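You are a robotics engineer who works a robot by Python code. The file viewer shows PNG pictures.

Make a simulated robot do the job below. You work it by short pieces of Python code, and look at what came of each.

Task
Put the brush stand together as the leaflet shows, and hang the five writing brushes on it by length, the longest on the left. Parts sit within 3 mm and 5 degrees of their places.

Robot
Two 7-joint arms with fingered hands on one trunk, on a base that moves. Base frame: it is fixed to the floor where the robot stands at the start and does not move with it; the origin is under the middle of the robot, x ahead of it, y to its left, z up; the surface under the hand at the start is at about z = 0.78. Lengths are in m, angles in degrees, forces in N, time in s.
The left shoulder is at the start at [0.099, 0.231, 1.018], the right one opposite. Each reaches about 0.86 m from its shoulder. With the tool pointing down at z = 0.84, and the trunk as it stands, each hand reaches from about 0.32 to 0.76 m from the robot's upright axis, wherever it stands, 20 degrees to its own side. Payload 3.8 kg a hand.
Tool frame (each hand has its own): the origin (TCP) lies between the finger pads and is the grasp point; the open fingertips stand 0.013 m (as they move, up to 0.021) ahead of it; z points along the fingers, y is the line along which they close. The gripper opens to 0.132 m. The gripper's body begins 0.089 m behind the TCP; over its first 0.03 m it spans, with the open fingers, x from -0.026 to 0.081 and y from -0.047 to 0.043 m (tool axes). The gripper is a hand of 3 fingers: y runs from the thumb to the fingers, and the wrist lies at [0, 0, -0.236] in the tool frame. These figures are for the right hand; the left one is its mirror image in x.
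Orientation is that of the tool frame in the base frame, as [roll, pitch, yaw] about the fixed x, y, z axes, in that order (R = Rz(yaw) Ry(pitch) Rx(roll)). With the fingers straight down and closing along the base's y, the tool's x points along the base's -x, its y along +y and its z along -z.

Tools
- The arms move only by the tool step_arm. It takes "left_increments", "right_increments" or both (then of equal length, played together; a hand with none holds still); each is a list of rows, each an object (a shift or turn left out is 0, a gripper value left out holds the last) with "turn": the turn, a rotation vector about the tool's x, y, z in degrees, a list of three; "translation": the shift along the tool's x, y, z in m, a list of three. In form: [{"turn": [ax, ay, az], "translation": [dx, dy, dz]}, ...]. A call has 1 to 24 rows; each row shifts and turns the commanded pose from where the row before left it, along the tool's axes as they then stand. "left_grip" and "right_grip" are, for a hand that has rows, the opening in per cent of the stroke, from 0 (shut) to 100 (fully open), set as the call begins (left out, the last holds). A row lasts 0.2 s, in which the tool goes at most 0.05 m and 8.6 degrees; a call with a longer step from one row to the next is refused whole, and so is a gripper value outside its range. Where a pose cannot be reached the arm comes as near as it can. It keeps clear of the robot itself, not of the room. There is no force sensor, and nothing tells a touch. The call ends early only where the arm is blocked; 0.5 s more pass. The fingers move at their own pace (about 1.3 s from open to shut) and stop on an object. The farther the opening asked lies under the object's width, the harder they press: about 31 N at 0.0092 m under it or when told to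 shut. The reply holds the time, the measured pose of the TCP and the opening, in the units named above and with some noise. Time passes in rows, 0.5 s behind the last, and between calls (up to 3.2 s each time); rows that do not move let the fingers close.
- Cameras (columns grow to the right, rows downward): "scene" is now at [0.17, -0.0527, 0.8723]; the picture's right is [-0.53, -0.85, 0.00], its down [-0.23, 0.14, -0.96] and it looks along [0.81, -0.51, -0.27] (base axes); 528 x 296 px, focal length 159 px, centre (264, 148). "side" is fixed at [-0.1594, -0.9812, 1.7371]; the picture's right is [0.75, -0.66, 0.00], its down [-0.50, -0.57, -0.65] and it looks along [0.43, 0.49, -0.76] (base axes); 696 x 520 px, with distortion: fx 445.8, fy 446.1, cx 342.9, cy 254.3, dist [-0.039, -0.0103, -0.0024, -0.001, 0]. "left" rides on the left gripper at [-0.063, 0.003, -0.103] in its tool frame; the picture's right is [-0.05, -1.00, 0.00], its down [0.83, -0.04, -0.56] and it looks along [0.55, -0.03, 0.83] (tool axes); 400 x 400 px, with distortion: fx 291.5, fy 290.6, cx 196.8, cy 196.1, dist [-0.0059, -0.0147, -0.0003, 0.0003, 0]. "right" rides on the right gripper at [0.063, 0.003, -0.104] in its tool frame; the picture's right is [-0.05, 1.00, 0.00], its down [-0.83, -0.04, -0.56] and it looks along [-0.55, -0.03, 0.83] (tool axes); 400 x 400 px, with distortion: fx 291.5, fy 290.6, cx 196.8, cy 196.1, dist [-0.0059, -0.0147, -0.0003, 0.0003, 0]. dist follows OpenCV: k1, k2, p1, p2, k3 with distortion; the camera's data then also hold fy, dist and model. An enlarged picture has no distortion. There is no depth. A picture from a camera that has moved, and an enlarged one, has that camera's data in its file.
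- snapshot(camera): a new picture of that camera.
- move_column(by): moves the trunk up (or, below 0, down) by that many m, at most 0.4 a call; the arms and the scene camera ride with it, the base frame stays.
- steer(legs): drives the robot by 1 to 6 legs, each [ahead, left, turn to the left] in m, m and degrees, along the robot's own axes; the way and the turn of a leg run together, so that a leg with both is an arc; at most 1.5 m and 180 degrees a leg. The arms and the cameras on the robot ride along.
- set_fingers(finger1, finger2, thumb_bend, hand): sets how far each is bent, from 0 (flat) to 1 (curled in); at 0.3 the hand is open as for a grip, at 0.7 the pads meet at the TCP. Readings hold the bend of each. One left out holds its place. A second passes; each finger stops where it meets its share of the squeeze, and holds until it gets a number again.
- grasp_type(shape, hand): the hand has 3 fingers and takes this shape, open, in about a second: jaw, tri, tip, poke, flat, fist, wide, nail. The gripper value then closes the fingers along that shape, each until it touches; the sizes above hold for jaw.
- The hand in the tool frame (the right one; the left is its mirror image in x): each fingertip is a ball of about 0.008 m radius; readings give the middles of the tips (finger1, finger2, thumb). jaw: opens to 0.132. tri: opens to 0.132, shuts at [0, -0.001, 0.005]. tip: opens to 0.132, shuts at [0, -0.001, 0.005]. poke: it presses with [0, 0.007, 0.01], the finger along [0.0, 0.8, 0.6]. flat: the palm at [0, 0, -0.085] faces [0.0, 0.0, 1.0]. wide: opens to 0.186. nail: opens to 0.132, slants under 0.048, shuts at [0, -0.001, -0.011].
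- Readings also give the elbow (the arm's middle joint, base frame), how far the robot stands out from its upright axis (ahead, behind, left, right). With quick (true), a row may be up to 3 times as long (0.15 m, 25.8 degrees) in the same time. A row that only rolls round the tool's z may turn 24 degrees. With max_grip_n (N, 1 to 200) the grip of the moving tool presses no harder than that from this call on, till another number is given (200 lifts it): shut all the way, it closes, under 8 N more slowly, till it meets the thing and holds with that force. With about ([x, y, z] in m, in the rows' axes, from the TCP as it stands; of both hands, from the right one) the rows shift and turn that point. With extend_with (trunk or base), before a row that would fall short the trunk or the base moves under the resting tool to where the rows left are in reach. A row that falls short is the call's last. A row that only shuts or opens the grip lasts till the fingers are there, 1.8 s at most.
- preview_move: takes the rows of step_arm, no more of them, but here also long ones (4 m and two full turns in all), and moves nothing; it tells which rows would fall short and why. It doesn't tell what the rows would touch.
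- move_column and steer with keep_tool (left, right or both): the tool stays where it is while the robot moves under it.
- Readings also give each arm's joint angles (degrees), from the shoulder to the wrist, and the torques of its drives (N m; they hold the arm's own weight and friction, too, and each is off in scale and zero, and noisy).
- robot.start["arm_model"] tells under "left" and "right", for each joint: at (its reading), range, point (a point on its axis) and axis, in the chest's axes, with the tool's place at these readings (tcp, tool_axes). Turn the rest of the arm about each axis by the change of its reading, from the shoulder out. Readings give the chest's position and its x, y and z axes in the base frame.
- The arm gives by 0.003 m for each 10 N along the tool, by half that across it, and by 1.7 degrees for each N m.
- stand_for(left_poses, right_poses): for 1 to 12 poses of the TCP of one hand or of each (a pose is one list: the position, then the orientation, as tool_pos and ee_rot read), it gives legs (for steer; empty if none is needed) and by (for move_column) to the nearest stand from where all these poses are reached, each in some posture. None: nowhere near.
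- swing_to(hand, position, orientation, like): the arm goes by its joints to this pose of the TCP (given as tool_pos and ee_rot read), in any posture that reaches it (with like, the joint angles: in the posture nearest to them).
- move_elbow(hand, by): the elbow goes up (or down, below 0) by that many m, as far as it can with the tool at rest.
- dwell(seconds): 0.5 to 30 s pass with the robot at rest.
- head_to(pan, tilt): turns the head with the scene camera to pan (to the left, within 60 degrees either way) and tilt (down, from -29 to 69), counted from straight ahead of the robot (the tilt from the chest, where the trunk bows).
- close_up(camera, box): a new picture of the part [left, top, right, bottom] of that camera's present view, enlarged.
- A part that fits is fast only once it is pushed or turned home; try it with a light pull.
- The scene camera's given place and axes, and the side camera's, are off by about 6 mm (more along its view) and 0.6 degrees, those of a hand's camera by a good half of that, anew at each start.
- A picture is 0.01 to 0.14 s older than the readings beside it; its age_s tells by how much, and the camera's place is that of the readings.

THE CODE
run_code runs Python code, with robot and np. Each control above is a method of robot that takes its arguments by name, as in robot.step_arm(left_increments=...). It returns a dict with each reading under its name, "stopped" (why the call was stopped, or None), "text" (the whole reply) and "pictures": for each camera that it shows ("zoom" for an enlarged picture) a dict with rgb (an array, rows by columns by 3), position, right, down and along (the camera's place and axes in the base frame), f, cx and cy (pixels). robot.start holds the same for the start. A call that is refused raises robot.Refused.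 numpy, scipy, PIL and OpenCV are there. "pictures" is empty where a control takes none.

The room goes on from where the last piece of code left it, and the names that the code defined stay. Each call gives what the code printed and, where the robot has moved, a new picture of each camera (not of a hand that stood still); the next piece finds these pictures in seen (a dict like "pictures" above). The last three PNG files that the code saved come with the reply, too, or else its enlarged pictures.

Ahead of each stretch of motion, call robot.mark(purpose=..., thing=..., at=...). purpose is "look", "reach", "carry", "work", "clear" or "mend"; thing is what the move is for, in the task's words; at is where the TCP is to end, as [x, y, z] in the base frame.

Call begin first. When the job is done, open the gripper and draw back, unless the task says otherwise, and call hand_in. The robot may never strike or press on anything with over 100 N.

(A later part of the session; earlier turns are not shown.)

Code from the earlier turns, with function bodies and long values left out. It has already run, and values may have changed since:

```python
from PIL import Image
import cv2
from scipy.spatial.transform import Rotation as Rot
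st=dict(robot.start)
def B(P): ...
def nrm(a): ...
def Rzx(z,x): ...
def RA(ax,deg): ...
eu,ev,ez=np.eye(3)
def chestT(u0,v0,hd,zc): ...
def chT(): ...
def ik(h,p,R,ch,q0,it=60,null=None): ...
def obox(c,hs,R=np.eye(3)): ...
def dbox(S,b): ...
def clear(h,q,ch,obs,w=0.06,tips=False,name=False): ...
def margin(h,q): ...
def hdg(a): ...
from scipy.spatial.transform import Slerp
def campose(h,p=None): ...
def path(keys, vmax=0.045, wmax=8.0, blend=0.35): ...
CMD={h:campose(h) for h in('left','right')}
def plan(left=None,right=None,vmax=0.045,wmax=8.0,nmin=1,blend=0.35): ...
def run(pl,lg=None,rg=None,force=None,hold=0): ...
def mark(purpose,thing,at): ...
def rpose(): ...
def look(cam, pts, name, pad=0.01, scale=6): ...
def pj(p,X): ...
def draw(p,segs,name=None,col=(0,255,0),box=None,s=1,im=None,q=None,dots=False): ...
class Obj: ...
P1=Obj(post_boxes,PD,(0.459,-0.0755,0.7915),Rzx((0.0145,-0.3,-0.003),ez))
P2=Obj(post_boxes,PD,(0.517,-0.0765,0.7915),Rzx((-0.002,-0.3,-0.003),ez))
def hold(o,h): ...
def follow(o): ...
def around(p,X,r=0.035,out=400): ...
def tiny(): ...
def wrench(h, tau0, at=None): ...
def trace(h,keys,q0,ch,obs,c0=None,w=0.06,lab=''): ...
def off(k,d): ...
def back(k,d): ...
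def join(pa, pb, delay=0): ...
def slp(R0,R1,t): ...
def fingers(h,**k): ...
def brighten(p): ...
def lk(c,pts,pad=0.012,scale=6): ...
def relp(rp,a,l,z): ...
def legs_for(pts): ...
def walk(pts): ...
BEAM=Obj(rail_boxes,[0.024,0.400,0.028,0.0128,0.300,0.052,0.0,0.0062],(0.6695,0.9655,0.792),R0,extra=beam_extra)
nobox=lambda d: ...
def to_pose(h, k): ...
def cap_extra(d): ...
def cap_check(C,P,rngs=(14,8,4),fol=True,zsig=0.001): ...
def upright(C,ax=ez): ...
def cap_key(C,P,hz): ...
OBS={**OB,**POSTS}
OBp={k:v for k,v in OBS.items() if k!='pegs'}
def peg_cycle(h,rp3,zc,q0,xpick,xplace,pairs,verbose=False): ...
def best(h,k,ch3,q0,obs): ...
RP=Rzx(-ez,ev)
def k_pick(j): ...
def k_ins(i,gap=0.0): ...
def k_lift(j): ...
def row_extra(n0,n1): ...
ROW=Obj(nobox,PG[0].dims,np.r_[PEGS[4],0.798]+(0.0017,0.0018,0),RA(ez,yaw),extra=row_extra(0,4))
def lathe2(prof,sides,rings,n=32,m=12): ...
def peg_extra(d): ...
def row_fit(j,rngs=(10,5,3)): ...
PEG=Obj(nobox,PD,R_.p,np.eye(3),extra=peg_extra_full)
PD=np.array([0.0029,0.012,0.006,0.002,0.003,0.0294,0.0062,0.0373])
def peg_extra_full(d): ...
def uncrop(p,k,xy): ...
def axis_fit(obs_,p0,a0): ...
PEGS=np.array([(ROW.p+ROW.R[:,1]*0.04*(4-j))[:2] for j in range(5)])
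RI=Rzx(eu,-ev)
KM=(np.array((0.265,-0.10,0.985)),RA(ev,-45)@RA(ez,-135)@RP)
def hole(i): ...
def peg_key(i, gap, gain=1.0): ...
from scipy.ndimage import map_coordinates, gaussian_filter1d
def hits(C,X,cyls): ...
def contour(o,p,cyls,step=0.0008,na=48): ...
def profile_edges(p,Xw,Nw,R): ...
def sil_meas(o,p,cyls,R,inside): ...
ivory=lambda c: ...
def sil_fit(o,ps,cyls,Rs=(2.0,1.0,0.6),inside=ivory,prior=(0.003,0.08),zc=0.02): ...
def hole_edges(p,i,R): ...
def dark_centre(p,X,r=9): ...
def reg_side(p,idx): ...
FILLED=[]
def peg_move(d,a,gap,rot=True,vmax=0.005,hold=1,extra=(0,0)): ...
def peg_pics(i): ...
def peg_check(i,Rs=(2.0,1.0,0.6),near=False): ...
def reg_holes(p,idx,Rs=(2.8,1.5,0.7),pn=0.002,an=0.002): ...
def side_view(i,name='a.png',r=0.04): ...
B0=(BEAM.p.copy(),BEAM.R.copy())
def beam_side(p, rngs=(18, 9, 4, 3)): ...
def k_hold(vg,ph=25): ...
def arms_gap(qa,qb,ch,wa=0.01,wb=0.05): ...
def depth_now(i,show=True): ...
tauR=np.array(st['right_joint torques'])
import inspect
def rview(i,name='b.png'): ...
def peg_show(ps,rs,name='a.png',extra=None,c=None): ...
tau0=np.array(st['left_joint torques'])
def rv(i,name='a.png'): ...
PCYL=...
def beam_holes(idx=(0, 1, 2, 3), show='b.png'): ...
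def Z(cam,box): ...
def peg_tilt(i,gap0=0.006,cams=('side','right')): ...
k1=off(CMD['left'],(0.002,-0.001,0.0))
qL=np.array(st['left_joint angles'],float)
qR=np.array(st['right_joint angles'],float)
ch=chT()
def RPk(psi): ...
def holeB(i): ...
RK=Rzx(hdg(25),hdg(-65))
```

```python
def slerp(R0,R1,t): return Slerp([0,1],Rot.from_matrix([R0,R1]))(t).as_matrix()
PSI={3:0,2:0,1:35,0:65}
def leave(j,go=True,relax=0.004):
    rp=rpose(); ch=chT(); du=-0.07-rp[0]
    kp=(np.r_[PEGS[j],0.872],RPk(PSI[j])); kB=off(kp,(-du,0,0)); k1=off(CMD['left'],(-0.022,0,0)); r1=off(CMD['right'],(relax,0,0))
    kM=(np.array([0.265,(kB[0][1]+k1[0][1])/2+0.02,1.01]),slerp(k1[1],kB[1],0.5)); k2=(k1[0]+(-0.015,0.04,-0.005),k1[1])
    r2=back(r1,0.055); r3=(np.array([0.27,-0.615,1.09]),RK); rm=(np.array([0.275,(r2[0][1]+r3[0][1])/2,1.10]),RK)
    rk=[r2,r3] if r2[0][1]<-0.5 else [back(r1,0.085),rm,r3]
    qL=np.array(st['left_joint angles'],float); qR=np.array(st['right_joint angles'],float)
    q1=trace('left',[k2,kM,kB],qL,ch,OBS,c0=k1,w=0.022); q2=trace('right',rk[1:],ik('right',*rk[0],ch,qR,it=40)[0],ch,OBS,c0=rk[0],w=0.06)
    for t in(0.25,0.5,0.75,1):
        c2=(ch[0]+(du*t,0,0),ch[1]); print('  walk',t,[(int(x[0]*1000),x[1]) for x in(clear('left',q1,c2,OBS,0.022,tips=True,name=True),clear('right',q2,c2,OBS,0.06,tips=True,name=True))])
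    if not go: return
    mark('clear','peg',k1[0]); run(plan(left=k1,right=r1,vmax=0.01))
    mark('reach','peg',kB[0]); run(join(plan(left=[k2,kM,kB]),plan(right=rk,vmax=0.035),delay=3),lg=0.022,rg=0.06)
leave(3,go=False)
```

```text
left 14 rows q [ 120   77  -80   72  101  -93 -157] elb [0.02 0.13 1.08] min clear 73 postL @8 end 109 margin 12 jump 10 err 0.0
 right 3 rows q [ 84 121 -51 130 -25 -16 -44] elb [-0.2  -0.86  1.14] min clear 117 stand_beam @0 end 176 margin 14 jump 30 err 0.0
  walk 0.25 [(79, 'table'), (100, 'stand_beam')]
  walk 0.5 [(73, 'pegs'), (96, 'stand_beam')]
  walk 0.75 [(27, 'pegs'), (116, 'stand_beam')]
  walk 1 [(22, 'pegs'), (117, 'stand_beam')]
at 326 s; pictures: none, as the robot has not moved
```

```python
ch=chT(); r2=back(off(CMD['right'],(0.004,0,0)),0.055); q0=ik('right',*r2,ch,qR,it=40)[0]; print(q0.round())
for P_ in((0.31,-0.60,1.09),(0.33,-0.60,1.06),(0.30,-0.59,1.10)):
    for ph in(0,10,20):
        k=(np.array(P_),Rzx(hdg(ph),hdg(ph-90))); q=trace('right',[k],q0,ch,OBS,c0=r2,w=0.06,lab=str((P_,ph)))
        print('    ',[(int(x[0]*1000),x[1]) for x in[clear('right',q,(ch[0]+(0.24*t,0,0),ch[1]),OBS,0.06,tips=True,name=True) for t in(0.25,0.5,0.75,1)]])
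```

```text
[  90.   93.  -40.  127.   25.  -36. -103.]
((0.31, -0.6, 1.09), 0) right 5 rows q [ 87  93 -39 134  17 -66 -96] elb [-0.07 -0.86  1.05] min clear 91 stand_beam @0 end 125 margin 10 jump 8 err 0.0
     [(83, 'stand_beam'), (64, 'stand_beam'), (52, 'stand_beam'), (56, 'stand_beam')]
((0.31, -0.6, 1.09), 10) right 3 rows q [ 81 102 -36 131  16 -45 -91] elb [-0.12 -0.87  1.08] min clear 101 stand_beam @0 end 132 margin 12 jump 4 err 0.0
     [(82, 'stand_beam'), (83, 'stand_beam'), (72, 'stand_beam'), (85, 'stand_beam')]
((0.31, -0.6, 1.09), 20) right 3 rows q [ 74 108 -34 126  10 -25 -82] elb [-0.14 -0.87  1.1 ] min clear 102 stand_beam @0 end 137 margin 16 jump 8 err 0.1
     [(82, 'stand_beam'), (94, 'stand_beam'), (92, 'stand_beam'), (103, 'stand_beam')]
((0.33, -0.6, 1.06), 0) right 5 rows q [ 83  90 -40 131  10 -64 -95] elb [-0.06 -0.85  1.03] min clear 88 stand_beam @0 end 111 margin 13 jump 7 err 0.0
     [(85, 'stand_beam'), (68, 'stand_beam'), (62, 'stand_beam'), (60, 'stand_beam')]
((0.33, -0.6, 1.06), 10) right 3 rows q [ 77  97 -37 128  10 -45 -90] elb [-0.1  -0.87  1.05] min clear 92 stand_beam @0 end 118 margin 15 jump 6 err 0.0
     [(88, 'stand_beam'), (86, 'stand_beam'), (83, 'stand_beam'), (92, 'stand_beam')]
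((0.33, -0.6, 1.06), 20) right 3 rows q [ 70 102 -32 123   5 -26 -84] elb [-0.12 -0.87  1.07] min clear 93 stand_beam @0 end 123 margin 17 jump 7 err 0.0
     [(87, 'stand_beam'), (103, 'stand_beam'), (101, 'stand_beam'), (119, 'stand_beam')]
((0.3, -0.59, 1.1), 0) right 5 rows q [ 90  93 -39 135  19 -69 -97] elb [-0.07 -0.85  1.06] min clear 92 stand_beam @0 end 124 margin 8 jump 9 err 0.0
     [(70, 'stand_beam'), (61, 'stand_beam'), (40, 'stand_beam'), (46, 'stand_beam')]
((0.3, -0.59, 1.1), 10) right 3 rows q [ 83 102 -36 133  19 -48 -93] elb [-0.11 -0.87  1.08] min clear 102 stand_beam @0 end 130 margin 10 jump 4 err 0.0
     [(69, 'stand_beam'), (78, 'stand_beam'), (60, 'stand_beam'), (70, 'stand_beam')]
((0.3, -0.59, 1.1), 20) right 3 rows q [ 77 109 -35 128  14 -27 -85] elb [-0.14 -0.87  1.1 ] min clear 103 stand_beam @0 end 135 margin 15 jump 7 err 0.0
     [(69, 'stand_beam'), (78, 'stand_beam'), (81, 'stand_beam'), (89, 'stand_beam')]
at 326 s; pictures: none, as the robot has not moved
```

```python
KPARK=(np.array([0.32,-0.60,1.075]),Rzx(hdg(12),hdg(-78)))
def leave(j,go=True,relax=0.004,park=None):
    rp=rpose(); ch=chT(); du=-0.07-rp[0]; r3=park or KPARK
    kp=(np.r_[PEGS[j],0.872],RPk(PSI[j])); kB=off(kp,(-du,0,0)); k1=off(CMD['left'],(-0.022,0,0)); r1=off(CMD['right'],(relax,0,0))
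    kM=(np.array([0.265,(kB[0][1]+k1[0][1])/2+0.02,1.01]),slerp(k1[1],kB[1],0.5)); k2=(k1[0]+(-0.015,0.04,-0.005),k1[1])
    r2=back(r1,0.055)
    rk=[r2,r3] if r2[0][1]<-0.5 else [back(r1,0.10),(np.array([0.285,-0.52,1.09]),slerp(r1[1],r3[1],0.75)),r3]
    qL=np.array(st['left_joint angles'],float); qR=np.array(st['right_joint angles'],float)
    q1=trace('left',[k2,kM,kB],qL,ch,OBS,c0=k1,w=0.022); q2=trace('right',rk[1:],ik('right',*rk[0],ch,qR,it=40)[0],ch,OBS,c0=rk[0],w=0.06)
    for t in(0.25,0.5,0.75,1):
        c2=(ch[0]+(du*t,0,0),ch[1]); print('  walk',t,[(int(x[0]*1000),x[1]) for x in(clear('left',q1,c2,OBS,0.022,tips=True,name=True),clear('right',q2,c2,OBS,0.06,tips=True,name=True))])
    if not go: return
    mark('clear','peg',k1[0]); run(plan(left=k1,right=r1,vmax=0.01))
    mark('reach','peg',kB[0]); run(join(plan(left=[k2,kM,kB]),plan(right=rk,vmax=0.025),delay=3),lg=0.022,rg=0.06)
leave(3)
beam_holes((0,1,2,3))
pp=lk('side',[np.r_[PEGS[0],0.84]+(0.02,0.03,0),np.r_[PEGS[3],0.78]+(-0.02,-0.07,0),np.r_[PEGS[3],0.84]+(0.03,0,0),np.r_[PEGS[0],0.78]+(-0.03,0,0)],0.01)
im=brighten(pp)['rgb'].copy()
for j in range(4):
    o_=Obj(nobox,PD,np.r_[PEGS[j],ROW.p[2]],np.eye(3))
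    for uv in pj(pp,contour(o_,pp,PCYL)[0]+o_.p): cv2.circle(im,tuple(int(v*16) for v in uv),8,(0,160,0),-1,cv2.LINE_AA,4)
Image.fromarray(im).save('a.png'); tiny()
```

```text
left 14 rows q [ 120   77  -80   72  101  -93 -157] elb [0.02 0.13 1.08] min clear 73 postL @8 end 109 margin 12 jump 10 err 0.0
 right 3 rows q [ 77 101 -36 129  12 -41 -89] elb [-0.11 -0.87  1.07] min clear 97 stand_beam @0 end 125 margin 15 jump 5 err 0.0
  walk 0.25 [(79, 'table'), (87, 'stand_beam')]
  walk 0.5 [(73, 'pegs'), (86, 'stand_beam')]
  walk 0.75 [(27, 'pegs'), (80, 'stand_beam')]
  walk 1 [(22, 'pegs'), (93, 'stand_beam')]
left at [ 0.295  -0.4037  1.1094] err [0.3 1.7 2. ] [0.03 0.13 0.04] w 0.0 q [ 143   35  -84  107   26 -100  -80] elb [ 0.088 -0.107  1.156]
right at [ 0.3652 -0.491   1.1034] err [ 0.4 -0.6 -0.1] [ 0.12  0.12 -0.12] w 0.0253 q [  96   82  -45  117   26  -37 -110] elb [-0.019 -0.825  1.034]
left at [0.3021 0.0364 0.871 ] err [-0.1 -0.5 -1. ] [-0.08  0.08  0.16] w 0.0208 q [ 118   77  -78   72  100  -94 -157] elb [0.02  0.126 1.085]
right at [ 0.3217 -0.5995  1.0747] err [ 1.7  0.5 -0.3] [ 0.27 -0.2   0.12] w 0.0603 q [ 77 100 -36 129  11 -41 -89] elb [-0.112 -0.871  1.071]
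beam back -0.5 mm, yaw -0.3, score 182
at 331 s; pictures: scene, right, left, side, b.png, a.png, z.png
```

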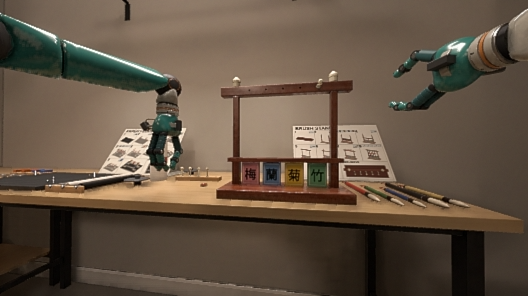

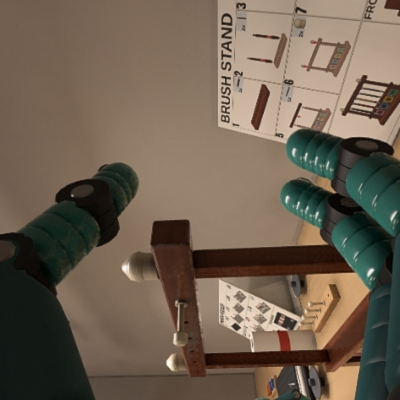

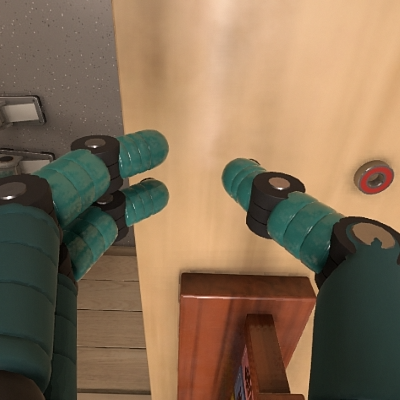

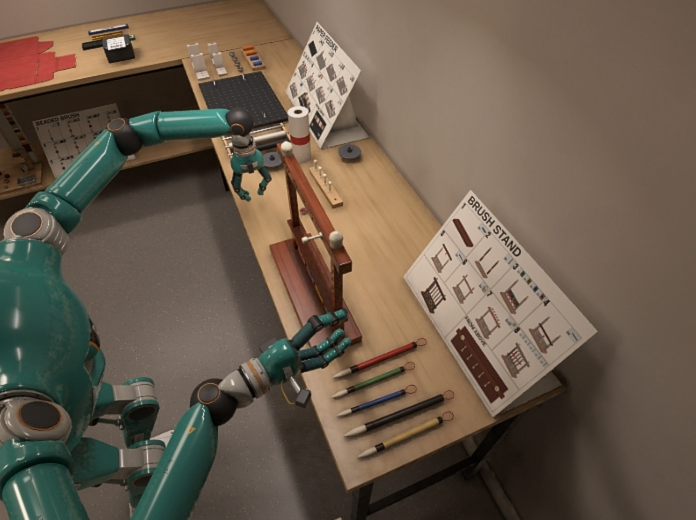

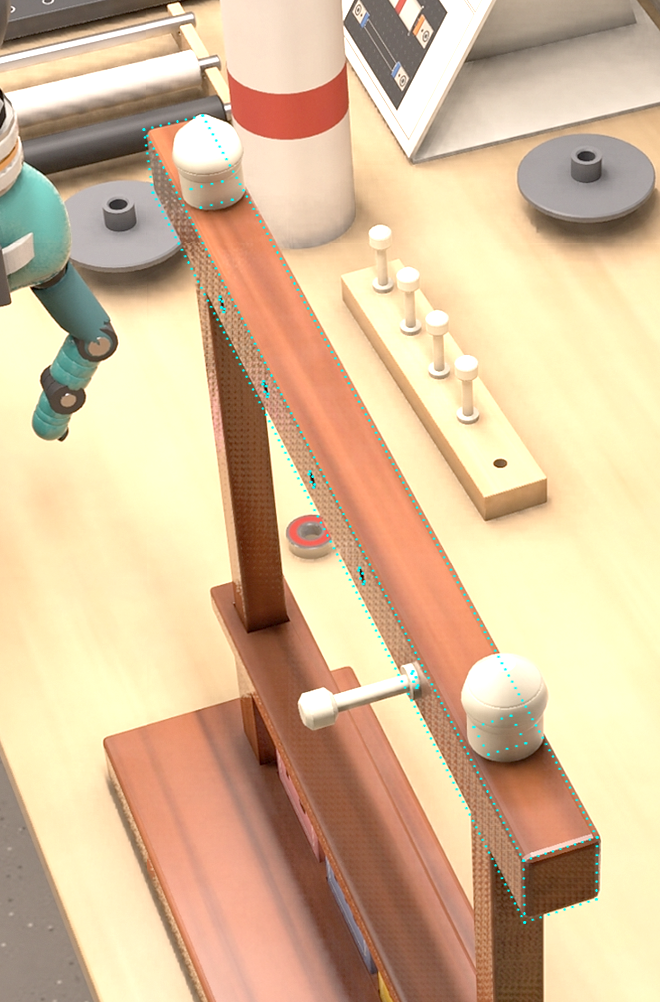

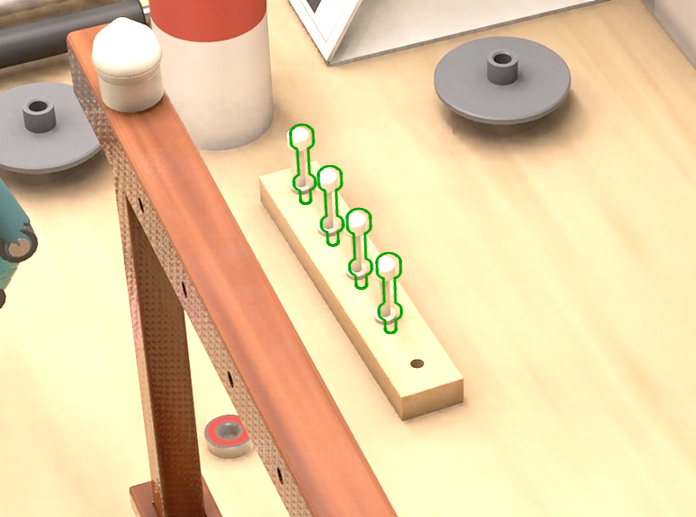

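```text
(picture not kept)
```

```python
def peg_find(j,name='a.png',Rs=(4,2.5,1.2,0.6)):
    o=Obj(nobox,PD,np.r_[PEGS[j],ROW.p[2]],np.eye(3))
    p=look('left',[np.r_[PEGS[j],z]+(x,y,0) for x in(-0.014,0.014) for y in(-0.014,0.014) for z in(0.79,0.84)],'peg_l',0.003,scale=6)
    M=sil_fit(o,[p],PCH,Rs=Rs,inside=lambda c:c[:,1]<=c[:,0]*1.05,prior=(np.array([0.004,0.004,0.0003]),0.003))
    c=campose('left'); hd=o.p+(0,0,0.0327); print('peg',o.p,'head in the hand frame',((hd-c[0])@c[1]*1000).round(1))
    k=around(p,o.p+(0,0,0.018),0.028,700); im=draw(p,[],**k); l,t=max(int(k['box'][0]),0),max(int(k['box'][1]),0); f=lambda uv:tuple(int(v*16) for v in((uv-(l,t)+.5)*k['s']-.5))
    for uv in pj(p,contour(o,p,PCH)[0]@o.R.T+o.p): cv2.circle(im,f(uv),14,(0,160,0),-1,cv2.LINE_AA,4)
    for uv in M[0][1]: cv2.circle(im,f(uv),10,(255,0,255),-1,cv2.LINE_AA,4)
    Image.fromarray(im).save(name); return o,p,hd
PCH=[(0,0.0028,0.006),(0.0028,0.0290,0.003),(0.0290,0.0300,0.005),(0.0300,0.0368,0.0062),(0.0368,0.0382,0.005)]
mark('reach','peg',np.r_[PEGS[3],0.872]); walk([(-0.07,rpose()[1],0)])
print(CMD['left'][0],st['left_joint angles'])
o,p,hd=peg_find(3); tiny()
```

```text
robot [-0.066 -0.324  0.5  ] chest [-0.017 -0.329  1.021]
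[0.5389 0.0438 0.8709] [117.9, 76.6, -77.6, 72.4, 99.6, -94.0, -156.8]
  fit [(89, 0.1)] moved [-1.7 -2.2 -0.2] [-0.   0.1 -0. ]
peg [0.54   0.0347 0.7975] head in the hand frame [ 9.1 -1.1 40.7]
at 333 s; pictures: scene, right, left, side, a.png, z.png
```

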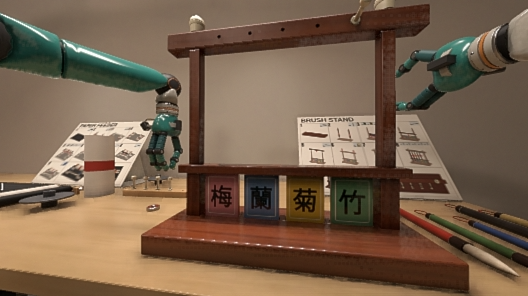

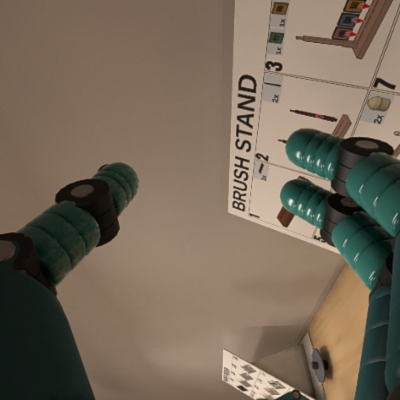

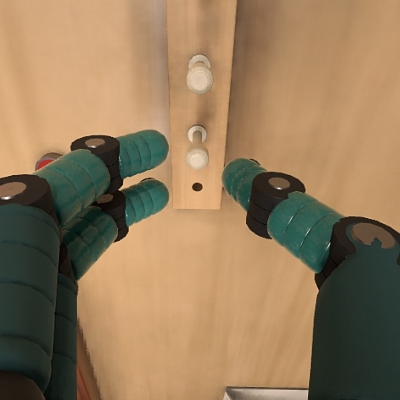

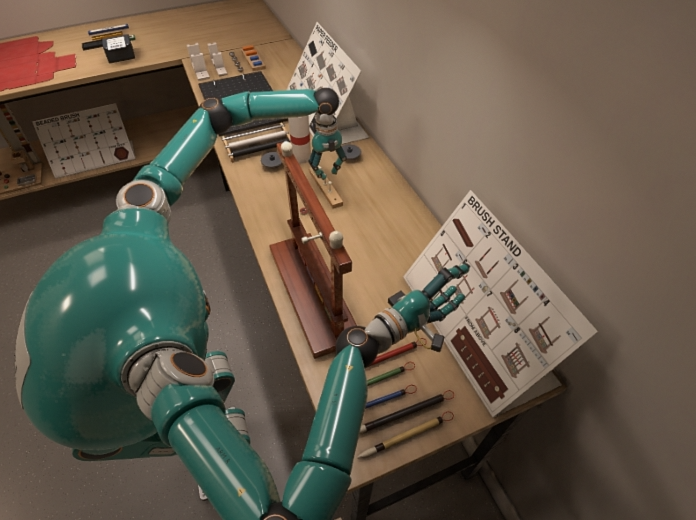

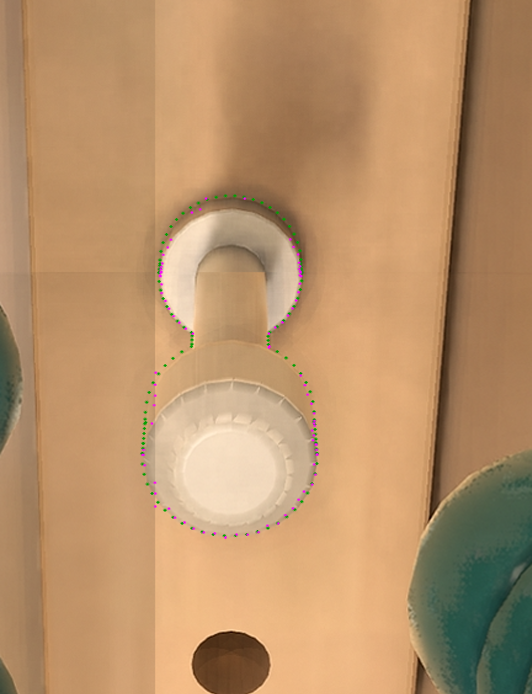

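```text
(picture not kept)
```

```python
HT=np.array([0.0013,0.0032,0.0045])
def peg_down(j,hd):
    R=RPk(PSI[j]); k=to_pose('left',(hd-R@HT,R)); mark('reach','peg',k[0])
    run(plan(left=[off(k,(0,0,0.022)),k],vmax=0.012),force=10,hold=1)
    return peg_find(j,Rs=(2.5,1.2,0.6))
PEGS[3]=o.p[:2].copy(); o,p,hd=peg_down(3,hd); tiny()
```

```text
left at [0.5418 0.0358 0.8356] err [-1.4 -0.2  0.9] [-0.18  0.19  0.21] w 0.0208 q [ 114   75  -78   73   98  -90 -156] elb [0.262 0.129 1.066]
  fit [(108, 0.09)] moved [-1.4 -0.8 -0.4] [ 0.   0.1 -0. ]
peg [0.5386 0.0338 0.7973] head in the hand frame [1.9 3.2 5.6]
at 334 s; pictures: scene, left, side, a.png, z.png
```

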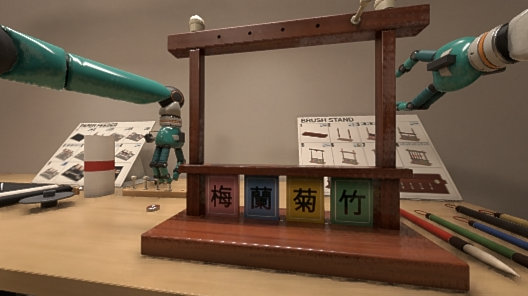

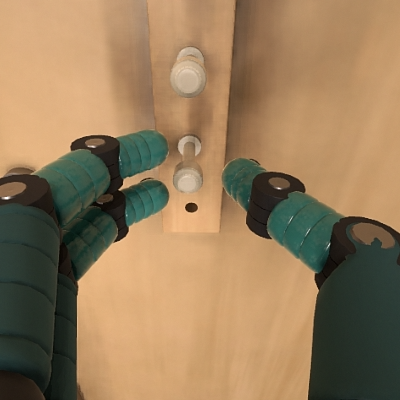

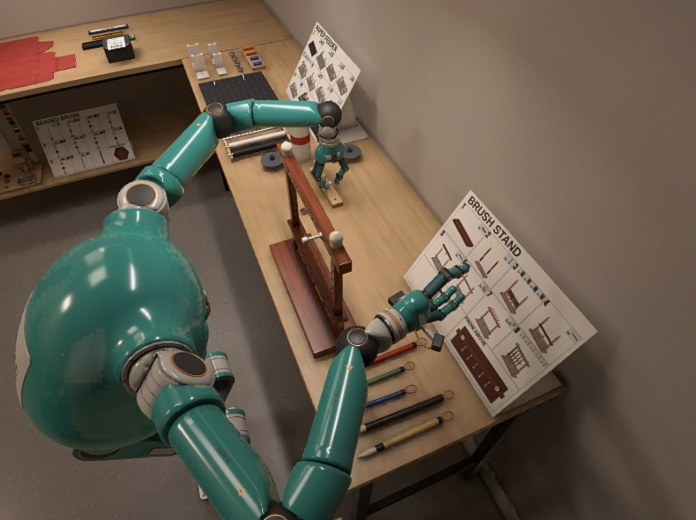

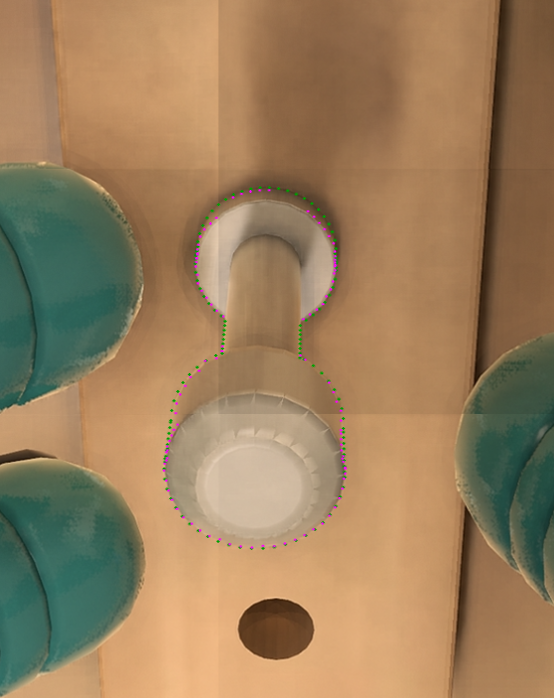

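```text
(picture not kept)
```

```python
def peg_take(j,o):
    fingers('left',finger1=0.699,finger2=0.699,thumb_bend=0.702)
    PEG.p=o.p.copy(); PEG.R=np.eye(3); hold(PEG,'left')
    k=off(CMD['left'],(0,0,0.024)); k2=off(CMD['left'],(0,0,0.062)); mark('carry','peg',k2[0])
    run(plan(left=[k,k2],vmax=0.012),hold=1)
    follow(PEG); p=look('left',[PEG.p+(x,y,z) for x in(-0.012,0.012) for y in(-0.012,0.012) for z in(-0.014,0.04)],'peg_l',0.003,scale=6)
    pb=lk('side',[PEG.p+(x,y,z) for x in(-0.012,0.012) for y in(-0.012,0.012) for z in(-0.014,0.04)],0.02)
    sil_fit(PEG,[p],PCYL,Rs=(2,1,0.6),inside=lambda c:c[:,1]<=c[:,0]*1.05,prior=(0.001,0.05)); hold(PEG,'left'); print('rel',(PEG.rel[0]*1000).round(1),np.degrees(PEG.rel[1][:,2]).round(1))
    peg_show([p,pb],(0.028,0.05))
PCYL=[(-0.012,-0.0112,0.0022),(-0.0112,0,0.0029)]+PCH
peg_take(3,o); tiny()
```

```text
tips [[-0.0122, 0.0099, 0.0062], [0.0123, 0.0102, 0.0054], [0.0001, -0.01, 0.004]] w 0.0072 [0.69, 0.69, 0.69]
left at [0.5423 0.0358 0.8984] err [-0.8 -0.2  1.7] [-0.09  0.1   0.23] w 0.0066 q [ 120   75  -75   70   99  -98 -157] elb [0.262 0.122 1.087]
  fit [(55, 0.17)] moved [-0.  -2.3  0.2] [-1.6  4.9 -0.2]
rel [ 4.1  3.2 38.1] [ -4.7   1.7 -57.1]
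at 338 s; pictures: scene, left, side, a.png, z.png
```

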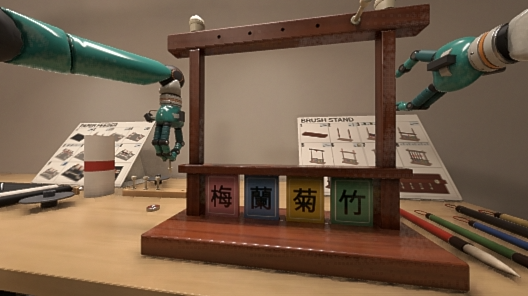

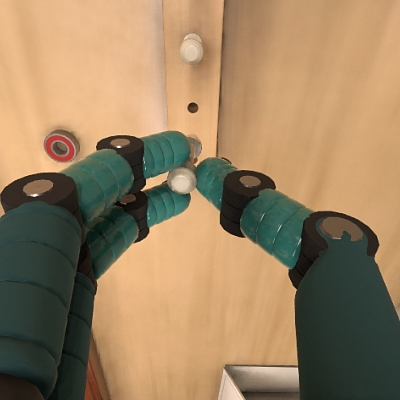

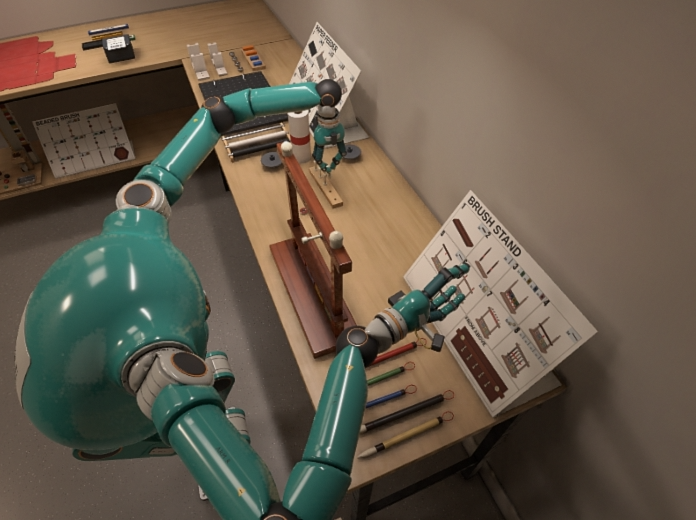

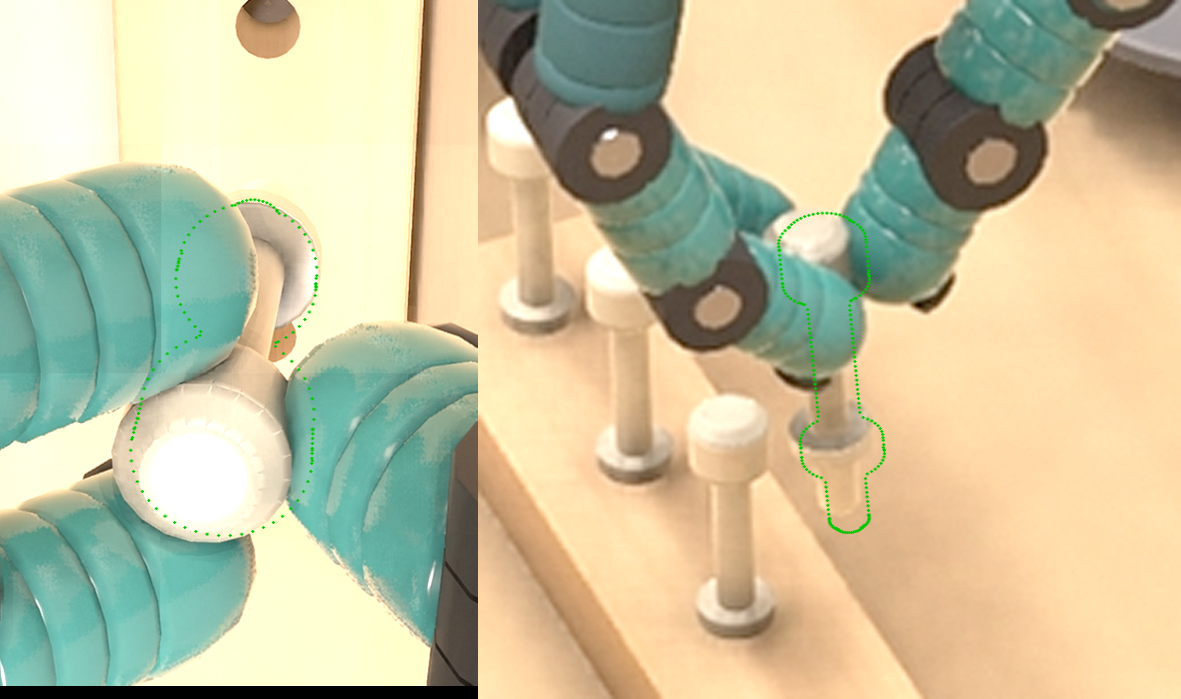

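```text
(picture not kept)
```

```python
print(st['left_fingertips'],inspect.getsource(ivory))
c=campose('left'); PEG.rel=(np.array([0.0015,0.003,0.037]),Rzx(nrm(np.array([0,0.07,-1])),eu)); follow(PEG)
box=[PEG.p+(x,y,z) for x in(-0.012,0.012) for y in(-0.012,0.012) for z in(-0.014,0.04)]
p=look('left',box,'peg_l',0.003,scale=6); pb=lk('side',box,0.02); ps=lk('scene',box,0.02)
def sil_meas2(o,p,cyls,R,inside):
    X,N=contour(o,p,cyls); uv,n,sc,t,c,ok=profile_edges(p,X@o.R.T+o.p,N@o.R.T,R)
    s=max(1.2,8/np.median(sc)); g=np.linalg.norm(gaussian_filter1d(np.sqrt(c),s,axis=1,order=1),axis=2); g=g*np.exp(-0.5*(t/(R*1.1))**2)*(np.abs(t)<=R)
    i=g.argmax(1); ar=np.arange(len(i)); cin=c[ar,np.maximum(i-6,0)]; cout=c[ar,np.minimum(i+6,len(t)-1)]
    teal=lambda x:(x[:,1]>x[:,0]*1.1)
    # the head's far end stands in front of the fingers in the hand camera: edges against them count there
    ok&=inside(cin)&(~teal(cout)|((X[:,2]>0.0355)&(p['cam']=='left')))&~teal(cin)&(np.linalg.norm(np.sqrt(cin)-np.sqrt(cout),axis=1)>0.9)&(np.abs(t[i])<R-0.05)
    return X[ok],(uv+n*(t[i]*sc)[:,None])[ok],n[ok],sc[ok]
sil_meas=sil_meas2
sil_fit(PEG,[p],PCYL,Rs=(1.5,1,0.6),inside=lambda c:c[:,1]<=c[:,0]*1.05,prior=(0.001,0.05)); hold(PEG,'left'); print('rel',(PEG.rel[0]*1000).round(1),np.degrees(PEG.rel[1][:,2]).round(1))
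peg_show([p,pb,ps],(0.028,0.05,0.05))
```

```text
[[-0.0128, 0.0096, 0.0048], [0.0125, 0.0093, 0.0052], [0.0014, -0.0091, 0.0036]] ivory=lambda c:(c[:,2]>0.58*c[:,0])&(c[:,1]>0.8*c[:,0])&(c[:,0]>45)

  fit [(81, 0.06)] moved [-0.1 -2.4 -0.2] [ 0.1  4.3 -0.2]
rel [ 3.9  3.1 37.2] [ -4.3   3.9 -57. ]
at 338 s; pictures: a.png
```

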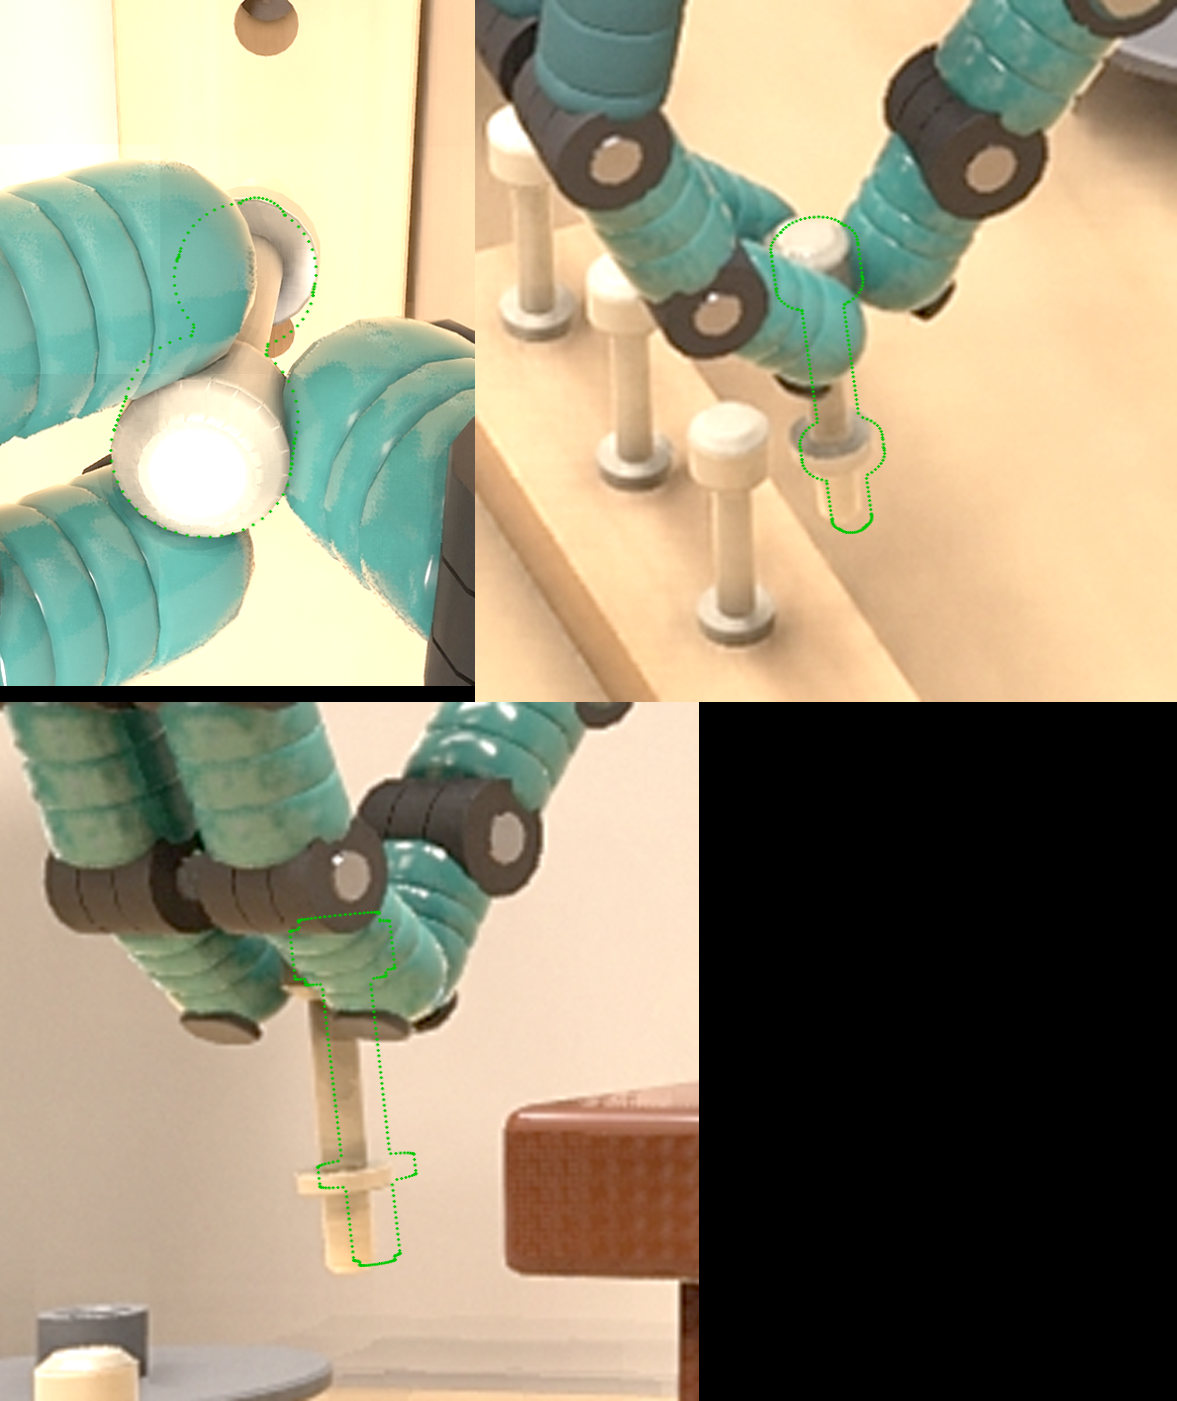

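```python
PEG.rel=(np.array([0.0019,0.003,0.0372]),Rzx(nrm(np.array([-0.015,0.068,-1])),eu))
def walk_check(pts,wl=0.01,wr=0.06):
    qL=np.array(st['left_joint angles'],float); qR=np.array(st['right_joint angles'],float); ch=chT(); rp=np.array(rpose()); a=rp; out={}
    for b in pts:
        for t in np.linspace(0,1,9):
            x=a+(np.array(b)-a)*t; Rz=RA(ez,x[2]-rp[2]); c2=(np.r_[x[:2],0]+Rz@(ch[0]-np.r_[rp[:2],0]),Rz@ch[1])
            for h,q,w in(('left',qL,wl),('right',qR,wr)):
                c=clear(h,q,c2,OBS,w,tips=True,name=True)
                if h not in out or c[0]<out[h][0]: out[h]=c
        a=np.array(b)
    print('walk clearance',{h:(int(c[0]*1000),c[1]) for h,c in out.items()}); return min(c[0] for c in out.values())
BEAM.p,BEAM.R=B0[0].copy(),B0[1].copy()
tgt=[(-0.305,holeB(3)[1]+0.072,0)]
if walk_check(tgt)>0.03:
    mark('carry','peg',hole(3)-(0.06,0,0)); walk(tgt)
tiny()
```

```text
walk clearance {'left': (50, 'pegs'), 'right': (50, 'stand_beam')}
robot [-0.304 -0.29   0.3  ] chest [-0.253 -0.289  1.02 ]
at 340 s; pictures: scene, right, left, side, z.png
```

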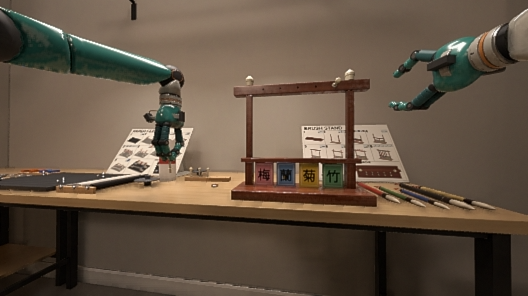

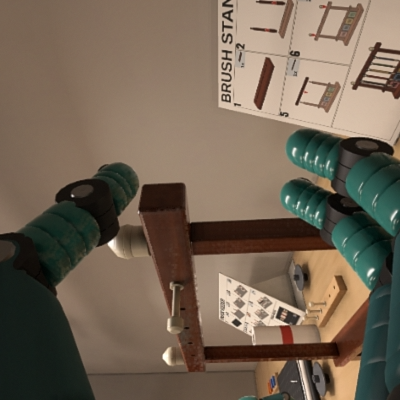

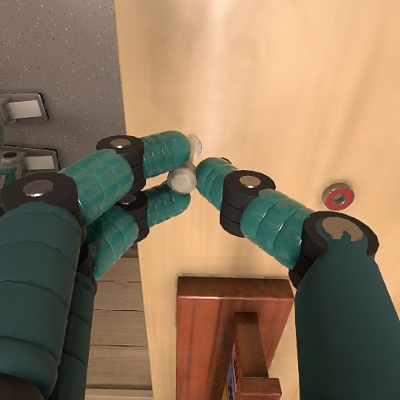

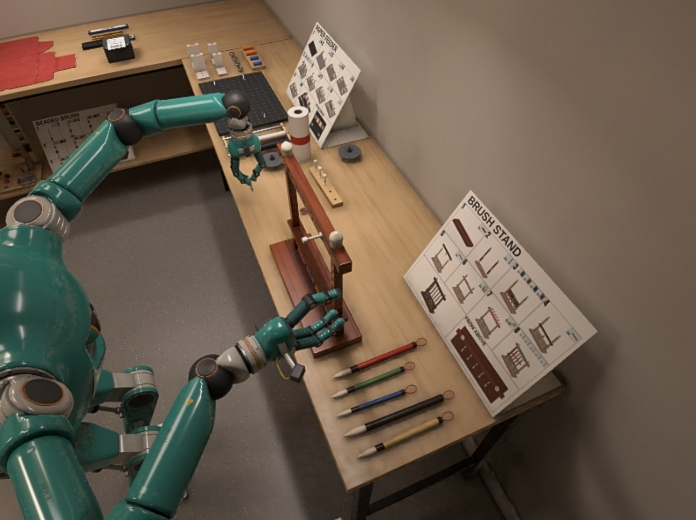

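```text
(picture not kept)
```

```python
print(OBS['postR'],OBS['postL'],OBS['caps'],OBS['stand_beam']); print(P1.p,P1.dims,P2.p,P2.dims,P1.boxes(P1.dims) if callable(P1.boxes) else P1.boxes)
print(st['right_fingertips'])
```

```text
(array([ 0.3711, -0.455 ,  0.97  ]), array([0.01 , 0.01 , 0.162]), array([[1., 0., 0.],
       [0., 1., 0.],
       [0., 0., 1.]])) (array([ 0.3697, -0.1547,  0.97  ]), array([0.01 , 0.01 , 0.162]), array([[1., 0., 0.],
       [0., 1., 0.],
       [0., 0., 1.]])) (array([ 0.37 , -0.304,  1.135]), array([0.013, 0.163, 0.017]), array([[1., 0., 0.],
       [0., 1., 0.],
       [0., 0., 1.]])) (array([ 0.37  , -0.304 ,  1.1035]), array([0.012, 0.2  , 0.015]), array([[1., 0., 0.],
       [0., 1., 0.],
       [0., 0., 1.]]))
[ 0.3695 -0.1539  0.7894] [0.0156 0.019  0.0238 0.07   0.0187 0.21  ] [ 0.3707 -0.4537  0.7893] [0.0156 0.019  0.0238 0.07   0.0187 0.21  ] [([np.float64(-0.0078), np.float64(-0.0078), 0], [np.float64(0.0078), np.float64(0.0078), np.float64(0.019)]), ([np.float64(-0.0119), np.float64(-0.0119), np.float64(0.019)], [np.float64(0.0119), np.float64(0.0119), np.float64(0.08900000000000001)]), ([np.float64(-0.00935), np.float64(-0.00935), np.float64(0.08900000000000001)], [np.float64(0.00935), np.float64(0.00935), np.float64(0.299)])]
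[[0.0126, 0.0383, 0.0048], [-0.0123, 0.0399, 0.0051], [0.0001, -0.0388, 0.0043]]
at 340 s; pictures: none, as the robot has not moved
```

```python
def approach(i,go=True,o=0.042,ph=27):
    ch=chT(); qL=np.array(st['left_joint angles'],float); qR=np.array(st['right_joint angles'],float)
    k=peg_key(i,0.010); c=CMD['left']; kM=(np.array([0.255,(c[0][1]+k[0][1])/2,1.03]),slerp(c[1],k[1],0.55)); k2=(k[0]+(-0.02,0.03,0),k[1])
    kh=k_hold(hole(i)[1]-o,ph); r2=back(kh,0.05); r1=(np.array([0.298,min(r2[0][1]-0.05,-0.47),1.10]),slerp(CMD['right'][1],kh[1],0.6))
    rk=[r1,r2] if r2[0][1]<-0.41 else [r1,back(kh,0.085),r2]
    q1=trace('left',[kM,k2,k],qL,ch,OBS,w=0.01); q2=trace('right',rk,qR,ch,OBS,w=0.06); q3=ik('right',*kh,ch,q2,it=40)[0]
    pl=plan(left=[kM,k2,k]); print('peg clearance',min((dbox(np.r_[p+R@(PEG.rel[0]-0.012*PEG.rel[1][:,2]),0.003][None],b).min(),n,m) for n,b in OBS.items() for m,(p,R) in enumerate(pl['left'])))
    print('arms gap',arms_gap(q1,q2,ch,0.01,0.06),arms_gap(ik('left',*off(k,(0.022,0,0)),ch,q1,it=40)[0],q3,ch,0.022,0.03))
    if go:
        mark('carry','peg',k[0]); run(join(pl,plan(right=rk,vmax=0.025),delay=3),hold=1)
    return kh
kh=approach(3,go=False)
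```

```text
left 13 rows q [ 143   35  -84  107   27 -101  -81] elb [ 0.09 -0.06  1.16] min clear 83 stand_beam @4 end 93 margin 11 jump 12 err 0.1
 right 5 rows q [  93   83  -41  127   25  -43 -107] elb [-0.02 -0.79  1.04] min clear 66 postR @4 end 66 margin 11 jump 5 err 0.0
peg clearance (np.float64(0.006720151747709137), 'stand_beam', 12)
arms gap 0.03377164142944153 0.027047998711380267
at 340 s; pictures: none, as the robot has not moved
```

```python
kh=approach(3)
d,a=peg_check(3,Rs=(3,2,1,0.6))
pr=lk('right',[hole(3)+(x,y,z) for x in(-0.06,0.03) for y in(-0.11,0.01) for z in(-0.03,0.03)],0.003,scale=3)
im=BEAM.show(brighten(pr),col=(0,255,255)); 
for uv in pj(pr,contour(PEG,pr,PCYL)[0]@PEG.R.T+PEG.p): cv2.circle(im,tuple(int(v*16) for v in uv),8,(0,160,0),-1,cv2.LINE_AA,4)
Image.fromarray(im).save('b.png'); tiny()
```

```text
left 13 rows q [ 143   35  -84  107   27 -101  -81] elb [ 0.09 -0.06  1.16] min clear 83 stand_beam @4 end 93 margin 11 jump 12 err 0.1
 right 5 rows q [  93   83  -41  127   25  -43 -107] elb [-0.02 -0.79  1.04] min clear 66 postR @4 end 66 margin 11 jump 5 err 0.0
peg clearance (np.float64(0.006720151747709137), 'stand_beam', 12)
arms gap 0.03377164142944153 0.027047998711380267
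left at [ 0.2996 -0.3551  1.1096] err [ 0.3  0.1 -0. ] [-0.13  0.28  0.09] w 0.0065 q [ 142   35  -82  107   27 -101  -82] elb [ 0.093 -0.064  1.156]
right at [ 0.322  -0.4243  1.1019] err [ 0.3 -1.5 -1.6] [ 0.27 -0.08 -0.17] w 0.0603 q [  93   83  -41  127   24  -43 -107] elb [-0.02  -0.789  1.039]
  hand cam [36, 22] dr -0.40 [-0.6  1.7 -0.5] [ 0.01  0.06 -0.11]
  side 2 [[-0.3, 0.3], [0.3, -0.3]] [ 0.5 -0.   0.4]
  fit [(74, 0.04), (107, 0.09)] moved [ 0.2 -0.2  0.2] [-0.   0.6 -0.6]
tip - hole [-10.1   1.5  -0.3] axis (v,z) deg [-0.5  0.4] rel [ 2.1  2.8 37.3]
at 344 s; pictures: scene, right, left, side, a.png, b.png, z.png
```

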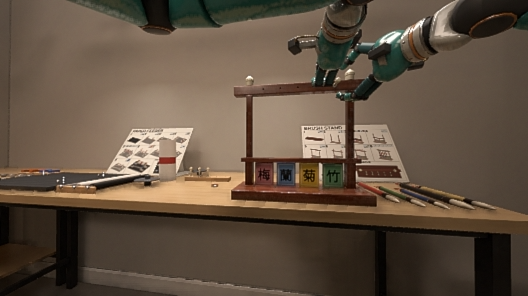

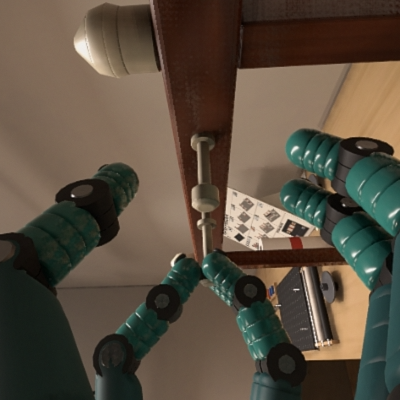

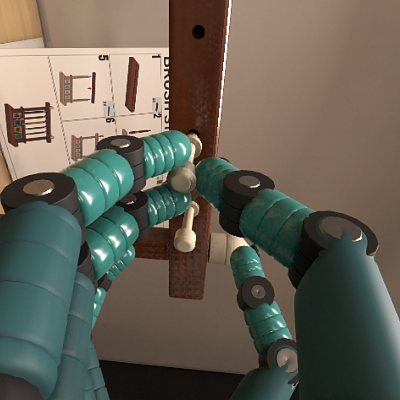

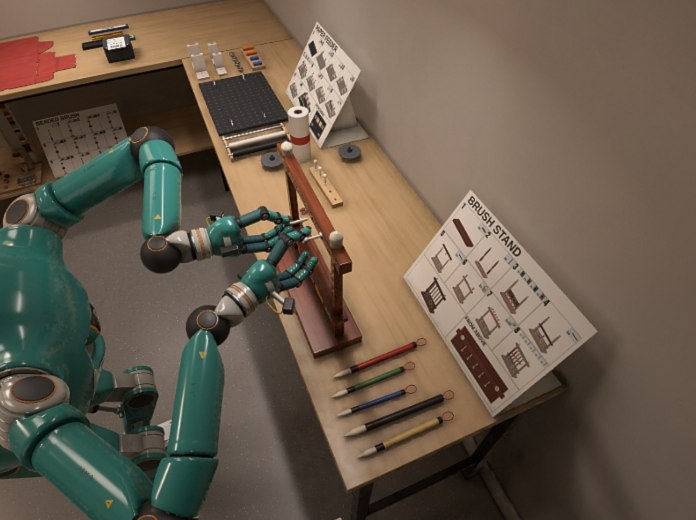

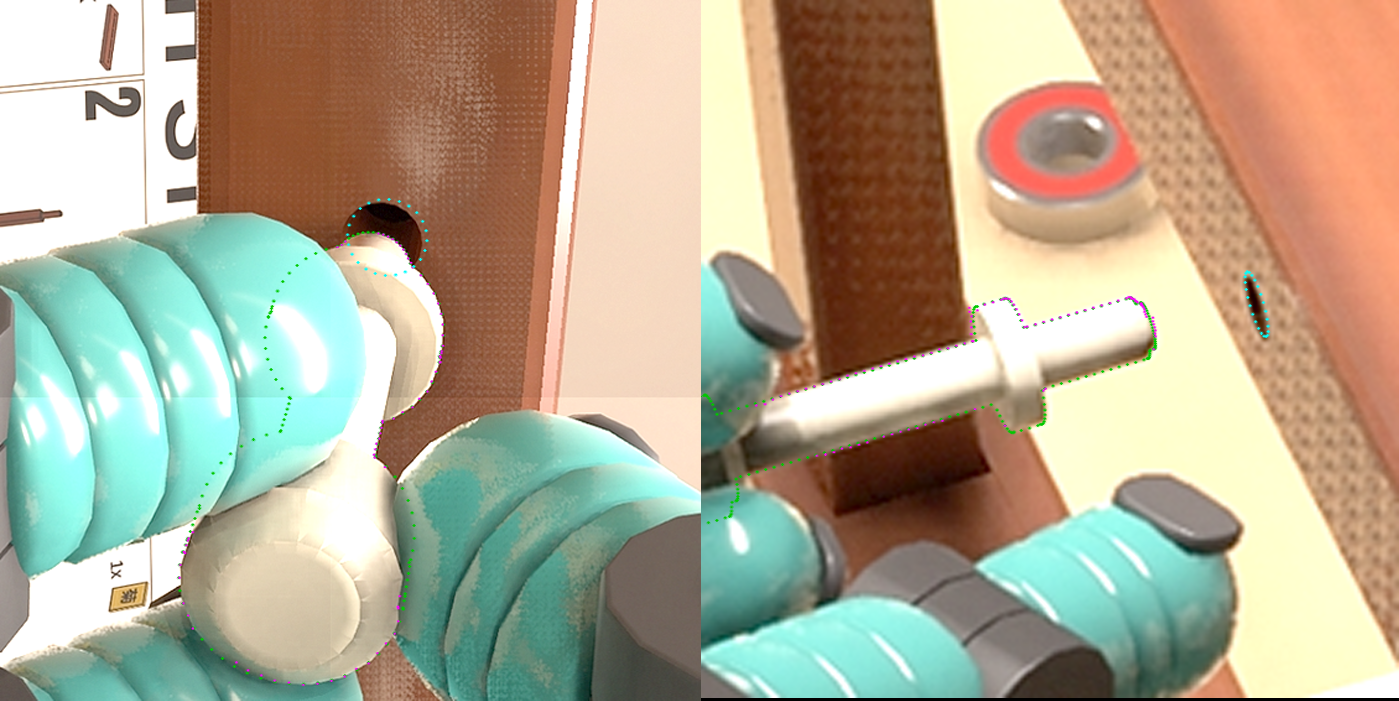

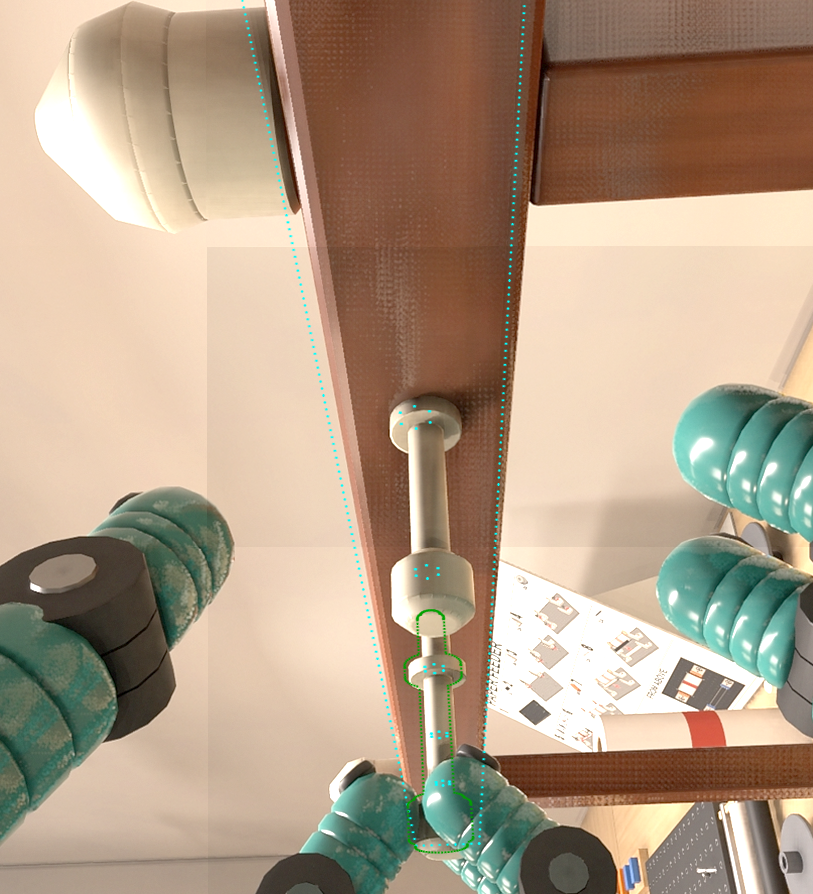

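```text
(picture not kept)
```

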